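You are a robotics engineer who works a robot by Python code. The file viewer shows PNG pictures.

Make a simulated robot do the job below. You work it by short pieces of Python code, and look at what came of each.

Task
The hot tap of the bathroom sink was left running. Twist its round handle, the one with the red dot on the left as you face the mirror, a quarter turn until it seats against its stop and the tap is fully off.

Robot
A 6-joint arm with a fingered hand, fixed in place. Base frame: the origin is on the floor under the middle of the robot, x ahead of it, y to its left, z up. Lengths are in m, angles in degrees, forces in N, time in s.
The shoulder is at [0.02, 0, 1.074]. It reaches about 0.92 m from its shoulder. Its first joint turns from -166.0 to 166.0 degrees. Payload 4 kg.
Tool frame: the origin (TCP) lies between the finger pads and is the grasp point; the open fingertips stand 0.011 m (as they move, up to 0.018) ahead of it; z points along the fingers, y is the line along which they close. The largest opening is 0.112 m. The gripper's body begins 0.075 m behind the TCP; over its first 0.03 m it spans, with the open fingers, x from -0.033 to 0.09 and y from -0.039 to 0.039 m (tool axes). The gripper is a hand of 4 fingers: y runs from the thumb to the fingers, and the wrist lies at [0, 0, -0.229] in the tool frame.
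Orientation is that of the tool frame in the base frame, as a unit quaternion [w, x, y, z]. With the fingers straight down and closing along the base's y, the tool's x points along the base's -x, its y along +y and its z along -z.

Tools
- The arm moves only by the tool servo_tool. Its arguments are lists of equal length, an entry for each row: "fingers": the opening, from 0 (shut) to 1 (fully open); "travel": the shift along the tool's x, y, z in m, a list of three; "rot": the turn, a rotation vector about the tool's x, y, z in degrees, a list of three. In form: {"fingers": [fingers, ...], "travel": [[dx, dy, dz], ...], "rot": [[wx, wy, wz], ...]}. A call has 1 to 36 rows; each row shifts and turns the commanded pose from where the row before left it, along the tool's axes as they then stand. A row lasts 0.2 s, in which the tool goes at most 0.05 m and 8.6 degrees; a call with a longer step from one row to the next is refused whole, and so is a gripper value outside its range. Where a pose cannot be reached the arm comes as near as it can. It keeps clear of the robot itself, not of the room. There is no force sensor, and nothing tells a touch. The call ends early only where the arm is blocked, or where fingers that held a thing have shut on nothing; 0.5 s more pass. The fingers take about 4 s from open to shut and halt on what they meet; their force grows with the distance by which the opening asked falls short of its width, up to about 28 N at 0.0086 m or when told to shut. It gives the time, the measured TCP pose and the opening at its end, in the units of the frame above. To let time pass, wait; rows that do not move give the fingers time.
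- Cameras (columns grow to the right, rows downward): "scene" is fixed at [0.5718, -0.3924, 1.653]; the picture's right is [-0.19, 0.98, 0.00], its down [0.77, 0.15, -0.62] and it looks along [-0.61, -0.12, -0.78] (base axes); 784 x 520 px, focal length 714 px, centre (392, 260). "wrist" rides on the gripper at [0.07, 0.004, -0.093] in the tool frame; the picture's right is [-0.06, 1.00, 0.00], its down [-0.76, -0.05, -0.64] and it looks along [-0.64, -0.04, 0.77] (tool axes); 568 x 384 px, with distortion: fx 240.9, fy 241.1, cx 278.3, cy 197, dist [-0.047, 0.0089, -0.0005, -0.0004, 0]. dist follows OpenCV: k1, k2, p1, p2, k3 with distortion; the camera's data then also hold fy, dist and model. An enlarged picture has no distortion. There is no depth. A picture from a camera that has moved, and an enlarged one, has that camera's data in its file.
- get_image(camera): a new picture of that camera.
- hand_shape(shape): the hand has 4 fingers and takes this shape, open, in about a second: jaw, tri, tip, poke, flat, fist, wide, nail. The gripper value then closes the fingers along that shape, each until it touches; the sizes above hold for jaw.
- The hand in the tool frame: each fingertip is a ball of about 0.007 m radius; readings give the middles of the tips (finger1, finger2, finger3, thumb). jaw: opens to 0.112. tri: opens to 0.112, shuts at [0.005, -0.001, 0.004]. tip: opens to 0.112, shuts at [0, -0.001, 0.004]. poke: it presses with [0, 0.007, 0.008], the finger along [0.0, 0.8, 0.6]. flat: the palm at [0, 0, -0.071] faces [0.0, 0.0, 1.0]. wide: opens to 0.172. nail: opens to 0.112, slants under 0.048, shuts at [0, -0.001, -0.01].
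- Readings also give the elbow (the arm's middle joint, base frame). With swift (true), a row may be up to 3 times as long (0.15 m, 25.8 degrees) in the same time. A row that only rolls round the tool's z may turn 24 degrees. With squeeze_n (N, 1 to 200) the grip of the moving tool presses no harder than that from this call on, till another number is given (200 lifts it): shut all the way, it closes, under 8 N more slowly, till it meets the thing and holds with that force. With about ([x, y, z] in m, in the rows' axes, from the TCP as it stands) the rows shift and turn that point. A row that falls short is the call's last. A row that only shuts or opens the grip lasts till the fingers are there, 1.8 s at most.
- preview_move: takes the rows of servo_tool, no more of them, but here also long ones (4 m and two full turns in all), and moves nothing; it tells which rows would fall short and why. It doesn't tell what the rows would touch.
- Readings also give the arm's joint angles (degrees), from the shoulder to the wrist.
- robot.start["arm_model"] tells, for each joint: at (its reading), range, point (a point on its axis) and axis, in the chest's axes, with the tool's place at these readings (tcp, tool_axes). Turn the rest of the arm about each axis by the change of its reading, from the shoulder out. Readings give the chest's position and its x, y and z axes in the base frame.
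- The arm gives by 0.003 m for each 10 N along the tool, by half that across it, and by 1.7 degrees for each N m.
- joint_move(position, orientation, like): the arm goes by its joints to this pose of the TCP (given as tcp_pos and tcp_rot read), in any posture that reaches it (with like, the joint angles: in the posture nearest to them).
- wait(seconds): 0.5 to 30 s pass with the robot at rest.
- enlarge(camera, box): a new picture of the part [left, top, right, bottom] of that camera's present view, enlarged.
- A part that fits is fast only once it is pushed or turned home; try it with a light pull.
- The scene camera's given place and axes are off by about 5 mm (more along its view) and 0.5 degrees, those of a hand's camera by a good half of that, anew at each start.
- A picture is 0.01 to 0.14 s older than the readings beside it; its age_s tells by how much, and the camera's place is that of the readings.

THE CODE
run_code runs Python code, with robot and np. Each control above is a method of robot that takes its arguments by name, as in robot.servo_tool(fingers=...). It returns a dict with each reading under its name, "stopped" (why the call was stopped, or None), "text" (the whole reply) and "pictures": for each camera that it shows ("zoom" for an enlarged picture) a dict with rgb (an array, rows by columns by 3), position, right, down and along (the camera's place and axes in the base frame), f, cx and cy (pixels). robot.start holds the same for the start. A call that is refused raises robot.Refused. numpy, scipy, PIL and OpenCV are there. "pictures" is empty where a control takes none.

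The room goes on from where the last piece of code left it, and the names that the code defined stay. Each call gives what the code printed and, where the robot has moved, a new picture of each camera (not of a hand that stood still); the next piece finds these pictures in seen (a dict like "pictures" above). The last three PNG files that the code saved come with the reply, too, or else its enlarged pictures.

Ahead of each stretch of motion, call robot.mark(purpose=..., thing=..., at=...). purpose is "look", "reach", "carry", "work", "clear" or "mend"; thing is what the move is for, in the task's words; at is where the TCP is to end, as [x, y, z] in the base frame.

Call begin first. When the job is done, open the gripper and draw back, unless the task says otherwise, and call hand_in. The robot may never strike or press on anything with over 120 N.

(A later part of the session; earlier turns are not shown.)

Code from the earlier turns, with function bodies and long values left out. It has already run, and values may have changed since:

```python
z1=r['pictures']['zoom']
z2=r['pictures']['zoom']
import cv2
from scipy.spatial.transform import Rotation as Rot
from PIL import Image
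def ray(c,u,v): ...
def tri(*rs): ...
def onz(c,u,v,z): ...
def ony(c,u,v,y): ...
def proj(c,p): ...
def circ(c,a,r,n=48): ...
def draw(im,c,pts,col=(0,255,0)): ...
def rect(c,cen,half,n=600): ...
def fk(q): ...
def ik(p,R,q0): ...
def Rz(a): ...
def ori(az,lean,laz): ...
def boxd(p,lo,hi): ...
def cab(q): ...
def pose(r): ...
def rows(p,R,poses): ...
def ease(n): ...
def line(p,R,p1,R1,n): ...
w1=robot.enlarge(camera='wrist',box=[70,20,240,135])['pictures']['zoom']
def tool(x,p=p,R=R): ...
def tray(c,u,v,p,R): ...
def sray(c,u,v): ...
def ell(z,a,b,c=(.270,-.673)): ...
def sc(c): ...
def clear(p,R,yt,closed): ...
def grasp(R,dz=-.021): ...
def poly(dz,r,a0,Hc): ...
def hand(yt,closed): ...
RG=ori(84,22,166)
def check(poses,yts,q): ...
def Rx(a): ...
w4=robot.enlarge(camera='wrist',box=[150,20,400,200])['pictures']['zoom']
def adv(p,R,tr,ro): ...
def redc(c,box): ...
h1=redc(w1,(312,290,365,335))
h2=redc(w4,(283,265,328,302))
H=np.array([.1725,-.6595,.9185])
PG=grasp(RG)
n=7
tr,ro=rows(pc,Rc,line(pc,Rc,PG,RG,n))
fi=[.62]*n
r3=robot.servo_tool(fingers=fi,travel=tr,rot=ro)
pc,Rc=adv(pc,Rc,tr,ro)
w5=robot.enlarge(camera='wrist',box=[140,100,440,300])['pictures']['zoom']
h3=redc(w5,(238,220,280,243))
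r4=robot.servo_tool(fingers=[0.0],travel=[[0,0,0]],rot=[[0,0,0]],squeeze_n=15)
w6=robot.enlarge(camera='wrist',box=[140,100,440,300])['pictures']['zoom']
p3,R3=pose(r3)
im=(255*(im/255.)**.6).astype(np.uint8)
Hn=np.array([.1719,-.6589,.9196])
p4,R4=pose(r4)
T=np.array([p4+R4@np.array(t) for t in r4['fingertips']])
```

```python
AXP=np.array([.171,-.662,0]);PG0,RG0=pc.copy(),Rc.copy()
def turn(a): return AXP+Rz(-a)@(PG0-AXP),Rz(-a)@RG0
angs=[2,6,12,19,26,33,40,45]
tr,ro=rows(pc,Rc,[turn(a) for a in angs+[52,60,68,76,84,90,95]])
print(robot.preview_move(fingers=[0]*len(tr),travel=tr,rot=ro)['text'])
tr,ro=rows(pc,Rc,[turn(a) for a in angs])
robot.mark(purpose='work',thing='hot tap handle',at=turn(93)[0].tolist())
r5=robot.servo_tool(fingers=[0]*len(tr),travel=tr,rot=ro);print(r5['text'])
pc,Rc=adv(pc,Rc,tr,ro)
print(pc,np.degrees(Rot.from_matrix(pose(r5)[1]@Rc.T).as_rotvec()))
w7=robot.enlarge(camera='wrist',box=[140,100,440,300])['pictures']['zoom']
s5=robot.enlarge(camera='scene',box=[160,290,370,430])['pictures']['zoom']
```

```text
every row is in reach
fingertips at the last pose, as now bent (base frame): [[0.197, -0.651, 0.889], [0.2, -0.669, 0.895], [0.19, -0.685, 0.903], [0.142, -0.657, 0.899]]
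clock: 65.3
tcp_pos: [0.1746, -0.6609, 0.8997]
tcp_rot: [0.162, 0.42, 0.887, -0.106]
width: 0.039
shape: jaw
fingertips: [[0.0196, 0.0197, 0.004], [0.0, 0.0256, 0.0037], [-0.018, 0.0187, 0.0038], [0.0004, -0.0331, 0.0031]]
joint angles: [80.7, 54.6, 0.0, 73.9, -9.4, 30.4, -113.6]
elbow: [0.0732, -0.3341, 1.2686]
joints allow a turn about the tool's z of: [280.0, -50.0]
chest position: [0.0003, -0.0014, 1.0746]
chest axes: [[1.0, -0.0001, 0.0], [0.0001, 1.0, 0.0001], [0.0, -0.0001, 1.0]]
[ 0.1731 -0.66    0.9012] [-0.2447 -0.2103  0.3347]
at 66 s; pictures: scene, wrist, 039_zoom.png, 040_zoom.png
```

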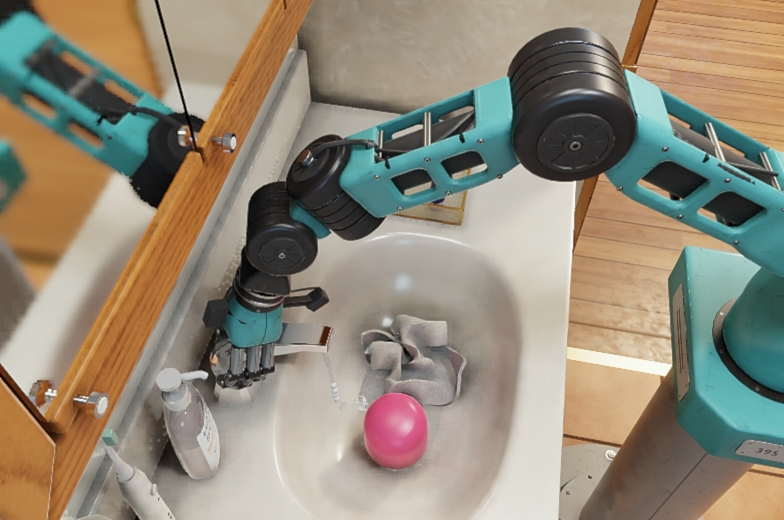

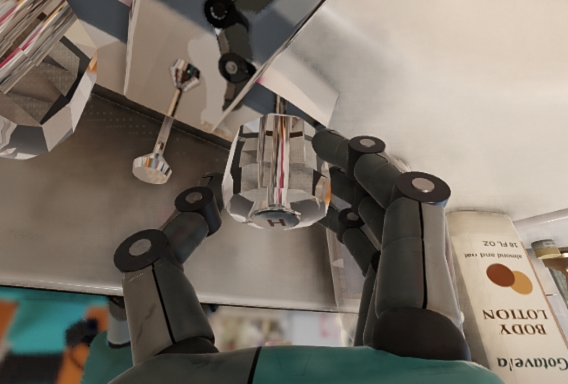

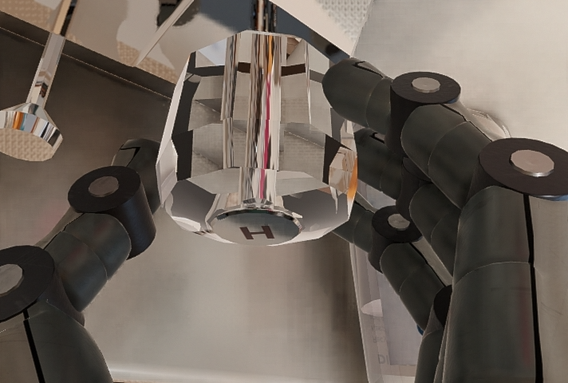

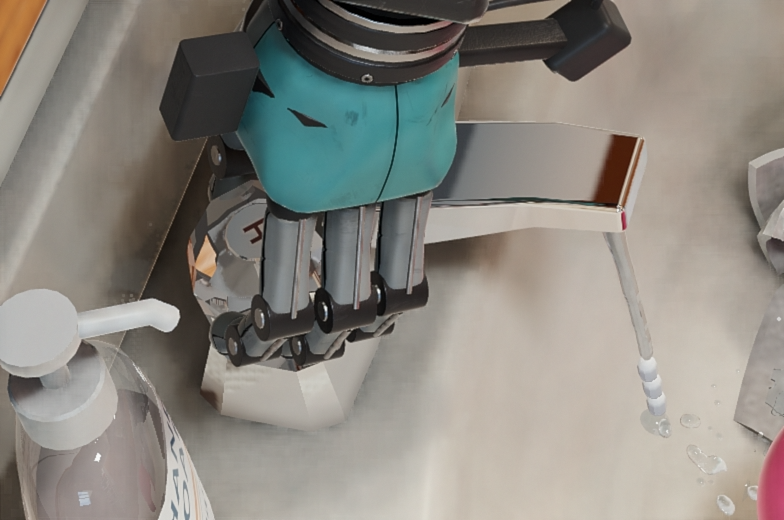

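```python
angs=[49,55,62,69,76,82,87,90,92.5,94.5]
tr,ro=rows(pc,Rc,[turn(a) for a in angs])
robot.mark(purpose='work',thing='hot tap handle',at=turn(94.5)[0].tolist())
r6=robot.servo_tool(fingers=[0]*len(tr),travel=tr,rot=ro);print(r6['text'])
pc,Rc=adv(pc,Rc,tr,ro)
print(pc,np.degrees(Rot.from_matrix(pose(r6)[1]@Rc.T).as_rotvec()))
w8=robot.enlarge(camera='wrist',box=[140,100,440,300])['pictures']['zoom']
s6=robot.enlarge(camera='scene',box=[160,290,370,430])['pictures']['zoom']
w9=robot.enlarge(camera='wrist',box=[220,170,340,250])['pictures']['zoom']
def hview(c,px=None):
    Hc=onz(c,*px,.9196) if px else np.array([.172,-.66,.9196])
    return rect(c,Hc,.016,400)
Hc=onz(w8,257,232,.9196)
Image.fromarray(w8['rgb']).save('a.png');Image.fromarray(s6['rgb']).save('b.png')
Image.fromarray(np.hstack([hview(w6,(257,232)),hview(w7,(257,232)),rect(w9,Hc,.016,400)])).save('c.png')
```

```text
clock: 69.6
tcp_pos: [0.1742, -0.6618, 0.8997]
tcp_rot: [0.102, 0.751, 0.633, -0.159]
width: 0.0391
shape: jaw
fingertips: [[0.0188, 0.0197, 0.0036], [0.0002, 0.0248, 0.0042], [-0.018, 0.0187, 0.0038], [0.0004, -0.0331, 0.0031]]
joint angles: [70.8, 56.6, 0.0, 69.4, 15.6, 35.2, -72.3]
elbow: [0.1316, -0.3262, 1.2562]
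joints allow a turn about the tool's z of: [240.0, -100.0]
chest position: [0.0003, -0.0014, 1.0746]
chest axes: [[1.0, 0.0, 0.0], [0.0, 1.0, 0.0001], [0.0, -0.0001, 1.0]]
[ 0.1739 -0.6623  0.9012] [ 0.1522 -0.2659  0.7934]
at 71 s; pictures: scene, wrist, a.png, b.png, c.png
```

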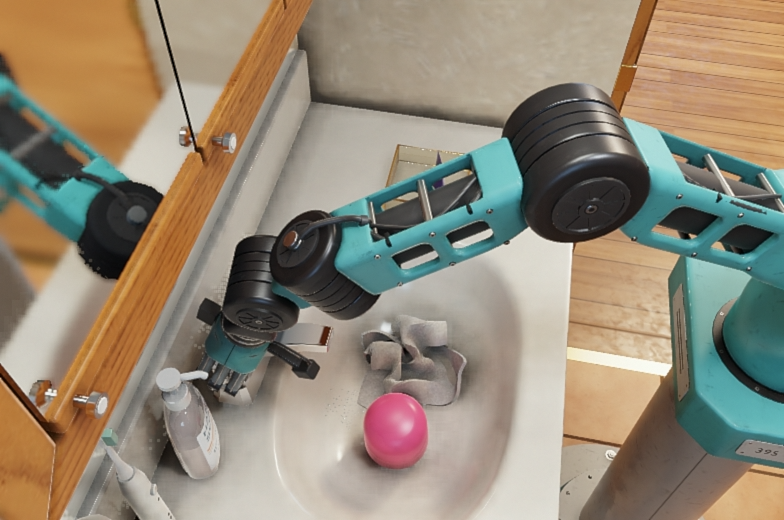

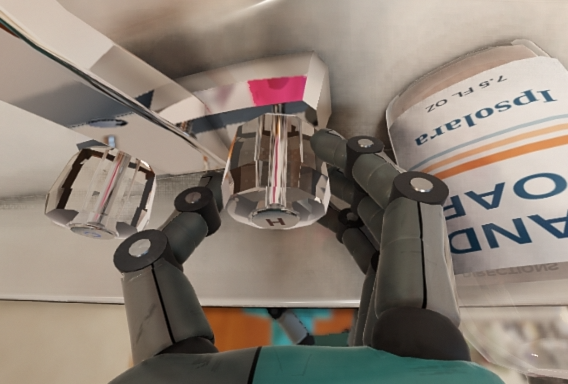

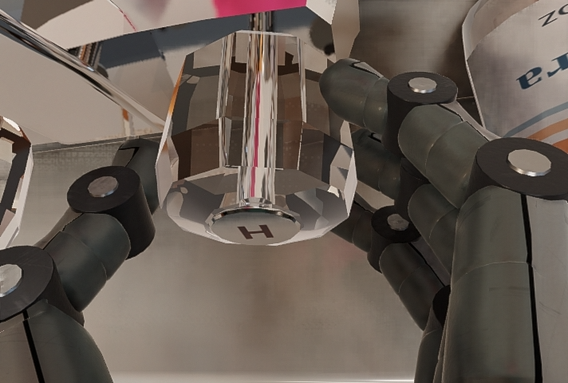

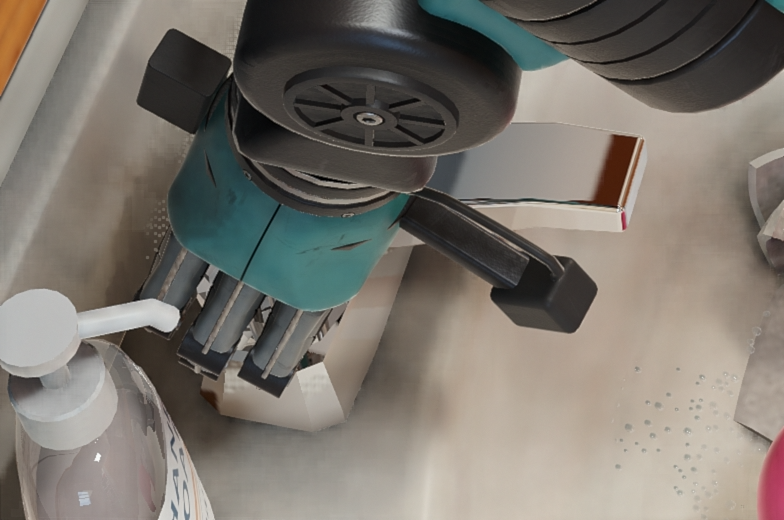

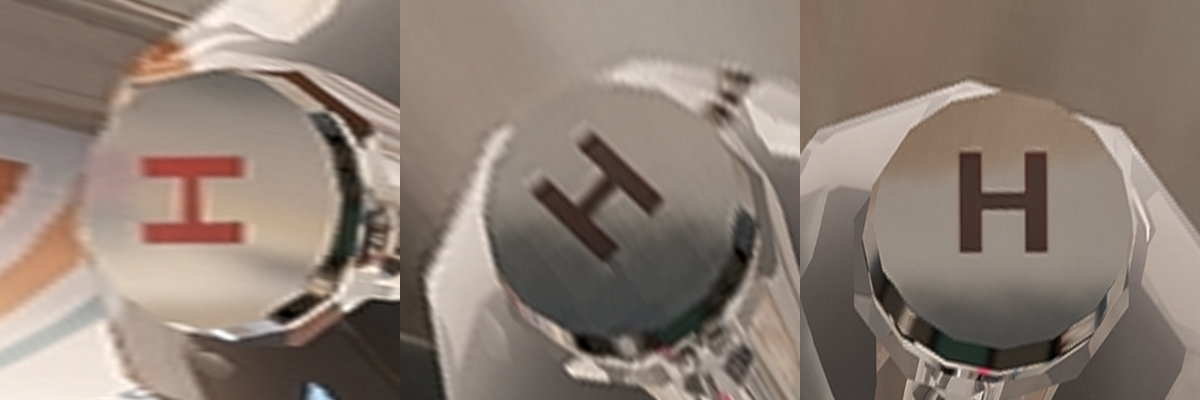

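```python
def hang(c,Hc):
    im=rect(c,Hc,.008,400).astype(float);g=im[...,1]
    g=cv2.GaussianBlur(g,(0,0),3);gx=cv2.Sobel(g,cv2.CV_64F,1,0,ksize=5);gy=cv2.Sobel(g,cv2.CV_64F,0,1,ksize=5)
    Y,X=np.mgrid[:400,:400];m=np.hypot(X-200,Y-200)<160
    out=[]
    for G,U,V,s in [(gx,X,Y,1),(gy,Y,X,-1)]:
        aa=np.arange(-8,8,.05);sc_=[]
        for a in aa:
            t=(U[m]-200)*np.cos(np.radians(a))+s*(V[m]-200)*np.sin(np.radians(a))+250
            i=np.floor(t).astype(int);f=t-i
            h=np.bincount(i,G[m]*(1-f),502)+np.bincount(i+1,G[m]*f,502);h=cv2.GaussianBlur(h[None],(0,0),3)
            sc_.append((h**2).sum())
        out.append(round(float(aa[np.argmax(sc_)]),2))
    return out
print('before',hang(w9,Hc))
tr,ro=rows(pc,Rc,[turn(a) for a in [96,97.5]])
robot.mark(purpose='work',thing='hot tap handle',at=turn(97.5)[0].tolist())
r7=robot.servo_tool(fingers=[0]*len(tr),travel=tr,rot=ro);print(r7['text'])
pc,Rc=adv(pc,Rc,tr,ro)
print(pc,np.degrees(Rot.from_matrix(pose(r7)[1]@Rc.T).as_rotvec()))
w10=robot.enlarge(camera='wrist',box=[220,170,340,250])['pictures']['zoom']
print('after',hang(w10,Hc))
Image.fromarray(np.hstack([rect(w9,Hc,.03,500),rect(w10,Hc,.03,500)])).save('c.png')
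```

```text
before [-0.0, -0.0]
clock: 72.1
tcp_pos: [0.1745, -0.6621, 0.8997]
tcp_rot: [0.097, 0.767, 0.614, -0.163]
width: 0.0391
shape: jaw
fingertips: [[0.0191, 0.0176, 0.0043], [0.0002, 0.0248, 0.0042], [-0.018, 0.0187, 0.0038], [0.0004, -0.0331, 0.0031]]
joint angles: [70.2, 57.2, 0.0, 68.0, 17.4, 36.5, -70.3]
elbow: [0.1387, -0.3268, 1.2541]
joints allow a turn about the tool's z of: [240.0, -100.0]
chest position: [0.0004, -0.0014, 1.0746]
chest axes: [[1.0, 0.0, -0.0001], [0.0, 1.0, 0.0001], [0.0001, -0.0001, 1.0]]
[ 0.1738 -0.6624  0.9012] [ 0.1257 -0.0797  0.8617]
after [-0.0, -0.0]
at 73 s; pictures: scene, wrist, c.png
```

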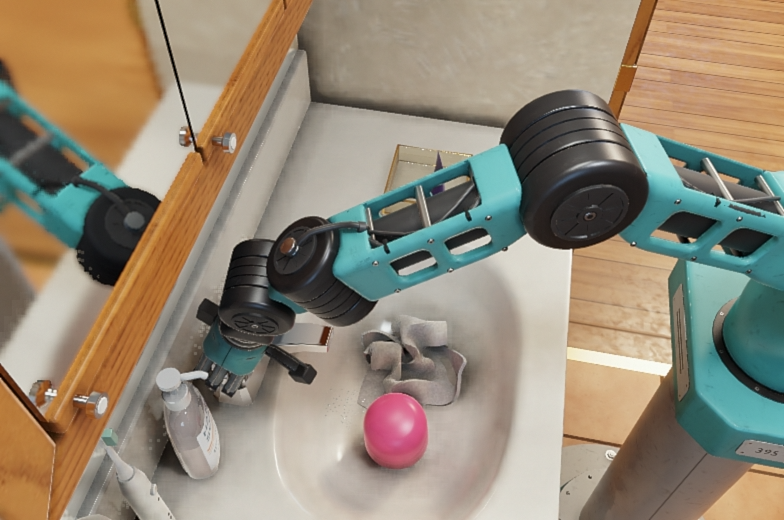

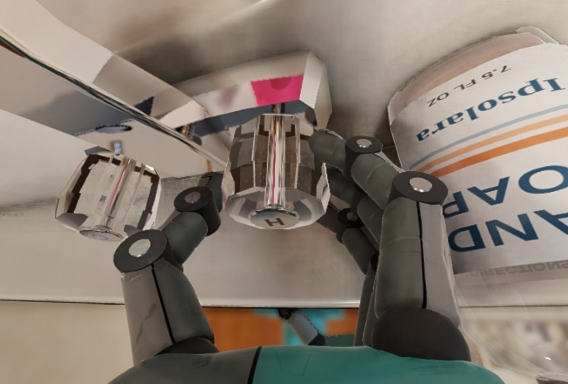

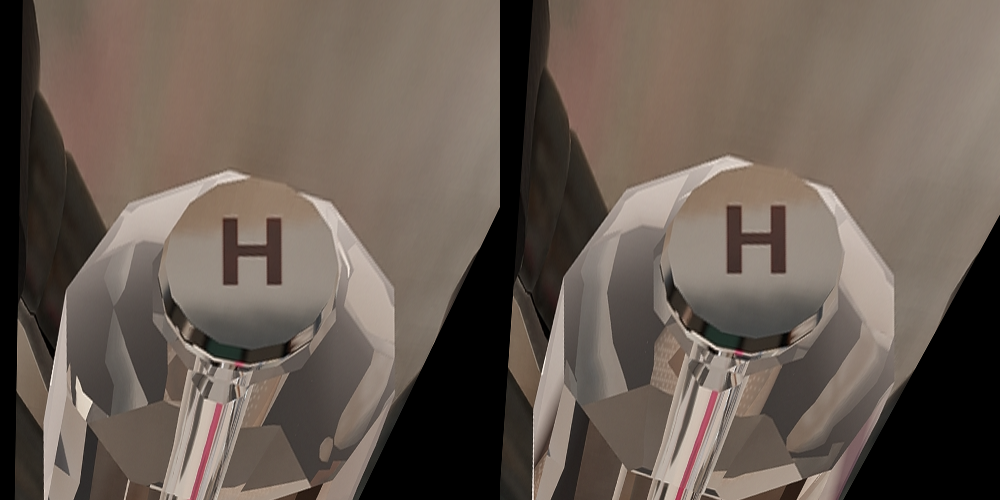

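```python
H=np.array([.171,-.662,.919])
pa=pc+Rc@np.array([0,-.0035,0])
PE=np.array([.195,-.50,1.03]);RE=Rx(-8)@Rc
def bez(s,*C):
    C=[np.array(c) for c in C]
    while len(C)>1:C=[a+(b-a)*s for a,b in zip(C[:-1],C[1:])]
    return C[0]
n=10
out=[(bez(s,pa,pa+[.006,.035,.055],PE),Rx(-8*min(1,2.5*s))@Rc) for s in ease(n)]
_=check([(pc,Rc),(pa,Rc)]+out,[.0355]*(n+2),r7['joint angles'])
```

```text
[ 0.1738 -0.6624  0.9012] {'soap': 6, 'noz': 25, 'spout': 8, 'rod': 18, 'splash': 24, 'handle': 0, 'cab': 37} [ 70.  57.   0.  68.  18.  37. -70.]
[ 0.1704 -0.6616  0.9014] {'soap': 10, 'noz': 28, 'spout': 8, 'rod': 17, 'splash': 25, 'handle': 2, 'cab': 37} [ 70.  57.   0.  69.  18.  36. -70.]
[ 0.1708 -0.6595  0.9045] {'soap': 10, 'noz': 28, 'spout': 11, 'rod': 19, 'splash': 27, 'handle': 1, 'cab': 39} [ 70.  56.   0.  70.  18.  35. -69.]
[ 0.1718 -0.6533  0.913 ] {'soap': 12, 'noz': 28, 'spout': 18, 'rod': 27, 'splash': 33, 'handle': 3, 'cab': 42} [ 70.  54.   0.  74.  18.  32. -69.]
[ 0.1736 -0.6422  0.926 ] {'soap': 16, 'noz': 32, 'spout': 27, 'rod': 42, 'splash': 45, 'handle': 10, 'cab': 54} [ 69.  51.   0.  79.  18.  28. -67.]
[ 0.1762 -0.6256  0.9424] {'soap': 26, 'noz': 24, 'spout': 38, 'rod': 64, 'splash': 61, 'handle': 27, 'cab': 73} [ 68.  46.   0.  86.  19.  24. -65.]
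[ 0.1796 -0.6037  0.961 ] {'soap': 41, 'noz': 28, 'spout': 50, 'rod': 93, 'splash': 86, 'handle': 52, 'cab': 80} [ 66.  42.   0.  91.  20.  22. -64.]
[ 0.1835 -0.5778  0.9805] {'soap': 62, 'noz': 41, 'spout': 67, 'rod': 125, 'splash': 116, 'handle': 80, 'cab': 93} [ 64.  38.   0.  96.  21.  22. -62.]
[ 0.1876 -0.5504  0.9991] {'soap': 86, 'noz': 62, 'spout': 85, 'rod': 158, 'splash': 148, 'handle': 110, 'cab': 113} [ 62.  33.   0. 101.  22.  22. -61.]
[ 0.1913 -0.5253  1.0149] {'soap': 112, 'noz': 83, 'spout': 106, 'rod': 188, 'splash': 178, 'handle': 137, 'cab': 135} [ 60.  30.   0. 105.  23.  23. -59.]
[ 0.194  -0.507   1.0259] {'soap': 131, 'noz': 101, 'spout': 123, 'rod': 210, 'splash': 198, 'handle': 158, 'cab': 152} [ 59.  27.   0. 107.  23.  23. -58.]
[ 0.195 -0.5    1.03 ] {'soap': 139, 'noz': 109, 'spout': 130, 'rod': 218, 'splash': 205, 'handle': 165, 'cab': 159} [ 58.  26.   0. 108.  24.  23. -58.]
at 73 s; pictures: none, as the robot has not moved
```

```python
robot.mark(purpose='clear',thing='hot tap handle',at=PE.tolist())
pa=pc+Rc@np.array([0,-.003,0])
tr,ro=rows(pc,Rc,[(pc,Rc),((pc+pa)/2,Rc),(pa,Rc)]);tr[0]=[0,0,0];ro=[[0,0,0]]*3
r8=robot.servo_tool(fingers=[.5,.52,.54],travel=tr,rot=ro);print(r8['text'])
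pc,Rc=adv(pc,Rc,tr,ro)
w11=robot.enlarge(camera='wrist',box=[140,100,440,300])['pictures']['zoom']
```

```text
clock: 75.8
tcp_pos: [0.1721, -0.6628, 0.9004]
tcp_rot: [0.098, 0.771, 0.608, -0.164]
width: 0.0612
shape: jaw
fingertips: [[0.0186, 0.0364, 0.0049], [-0.0001, 0.0374, 0.0053], [-0.0189, 0.0372, 0.0052], [0.0001, -0.0396, 0.0034]]
joint angles: [70.3, 56.9, 0.0, 68.5, 17.7, 36.3, -69.6]
elbow: [0.1343, -0.3251, 1.2504]
joints allow a turn about the tool's z of: [240.0, -100.0]
chest position: [0.0003, -0.0013, 1.0746]
chest axes: [[1.0, 0.0, 0.0], [0.0, 1.0, 0.0], [0.0, 0.0, 1.0]]
at 76 s; pictures: scene, wrist, 051_zoom.png
```

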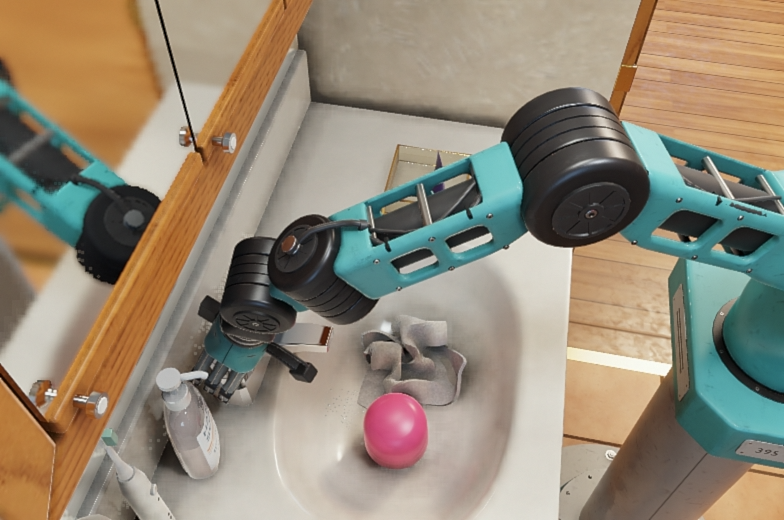

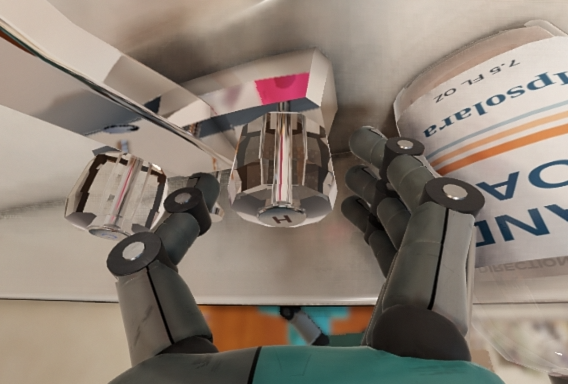

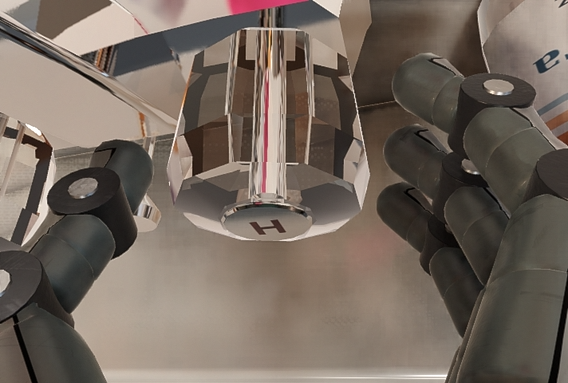

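```python
PE=np.array([.195,-.47,1.05]);n=11
out=[(bez(s,pc,pc+[.006,.035,.058],PE),Rx(-8*min(1,2.5*s))@Rc) for s in ease(n)]
tr,ro=rows(pc,Rc,out);fi=[.54]*5+[.6,.68,.76,.84,.92,1.0]
print(robot.preview_move(fingers=fi,travel=tr,rot=ro)['text'])
robot.mark(purpose='clear',thing='hot tap handle',at=PE.tolist())
r9=robot.servo_tool(fingers=fi,travel=tr,rot=ro);print(r9['text'])
pc,Rc=adv(pc,Rc,tr,ro)
e1=robot.enlarge(camera='scene',box=[180,250,360,420])['pictures']['zoom']
e2=robot.enlarge(camera='scene',box=[195,325,275,410])['pictures']['zoom']
e3=robot.enlarge(camera='scene',box=[215,255,295,340])['pictures']['zoom']
Hs=onz(z2,357,166,.91);Cs=onz(z1,349,104,.91)
Image.fromarray(e1['rgb']).save('a.png')
Image.fromarray(np.hstack([rect(z2,Hs,.02,400),rect(e2,Hs,.02,400),rect(e3,Cs,.02,400)])).save('b.png')
```

```text
every row is in reach
fingertips at the last pose, as now bent (base frame): [[0.234, -0.466, 1.035], [0.231, -0.482, 1.044], [0.227, -0.498, 1.054], [0.157, -0.462, 1.047]]
clock: 83.5
tcp_pos: [0.1955, -0.4695, 1.0495]
tcp_rot: [0.152, 0.762, 0.595, -0.206]
width: 0.0946
shape: jaw
fingertips: [[0.0187, 0.0571, 0.0053], [-0.0001, 0.0568, 0.0046], [-0.0191, 0.0565, 0.0046], [0.0001, -0.0572, 0.0026]]
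joint angles: [56.0, 21.1, 0.0, 112.2, 24.4, 24.4, -56.6]
elbow: [0.1155, -0.1461, 1.4228]
joints allow a turn about the tool's z of: [220.0, -110.0]
chest position: [0.0003, -0.0013, 1.0746]
chest axes: [[1.0, 0.0, 0.0], [0.0, 1.0, 0.0], [0.0, 0.0, 1.0]]
at 85 s; pictures: scene, wrist, a.png, b.png
```

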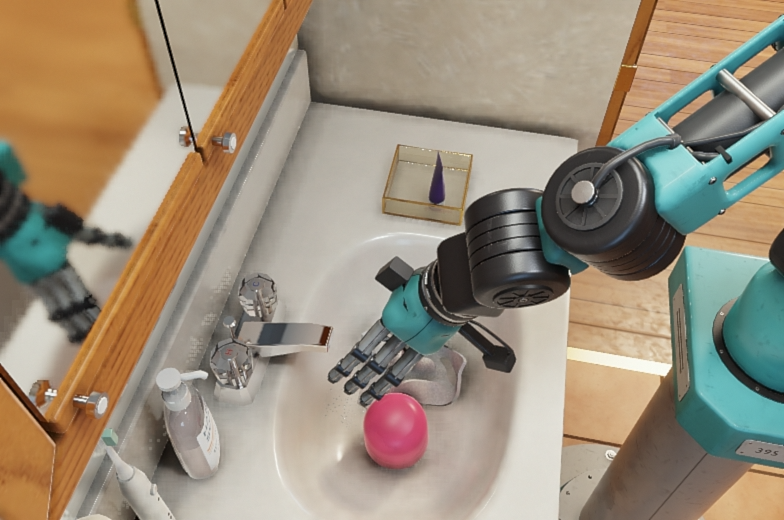

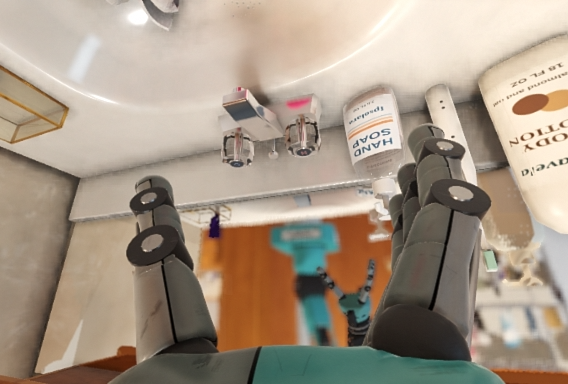

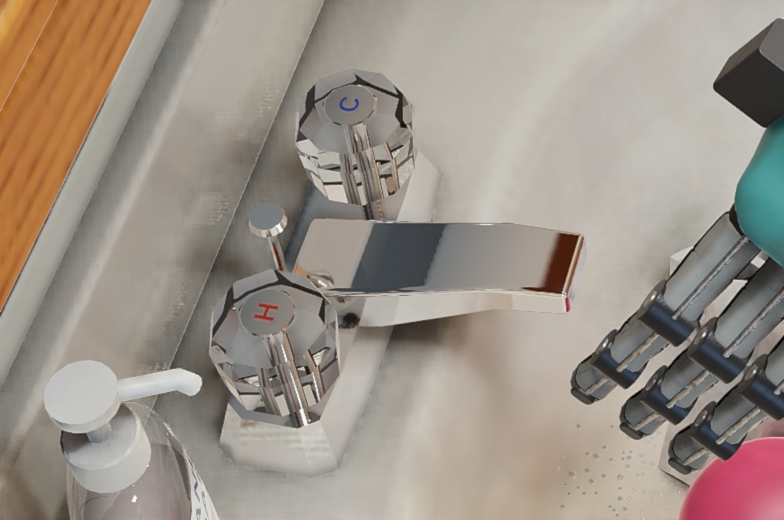

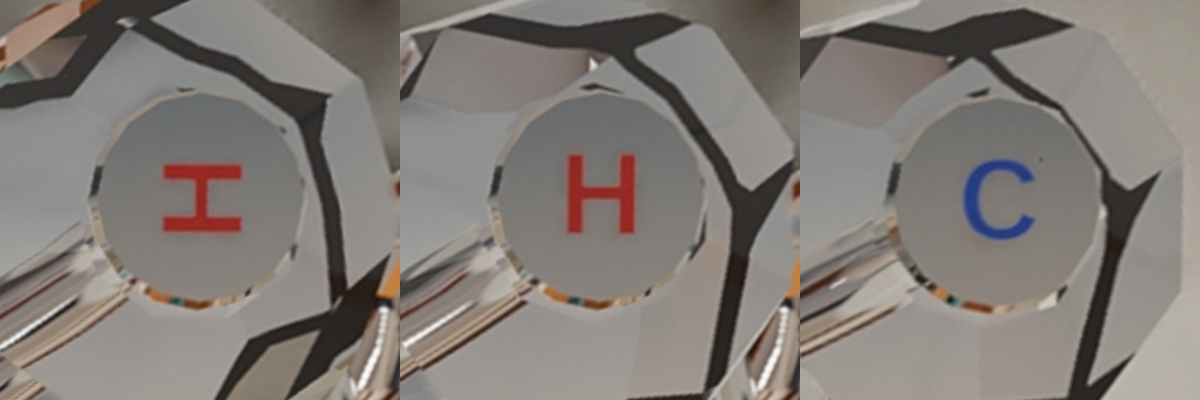

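Request:
hand_in()

```text
Handed in.
```

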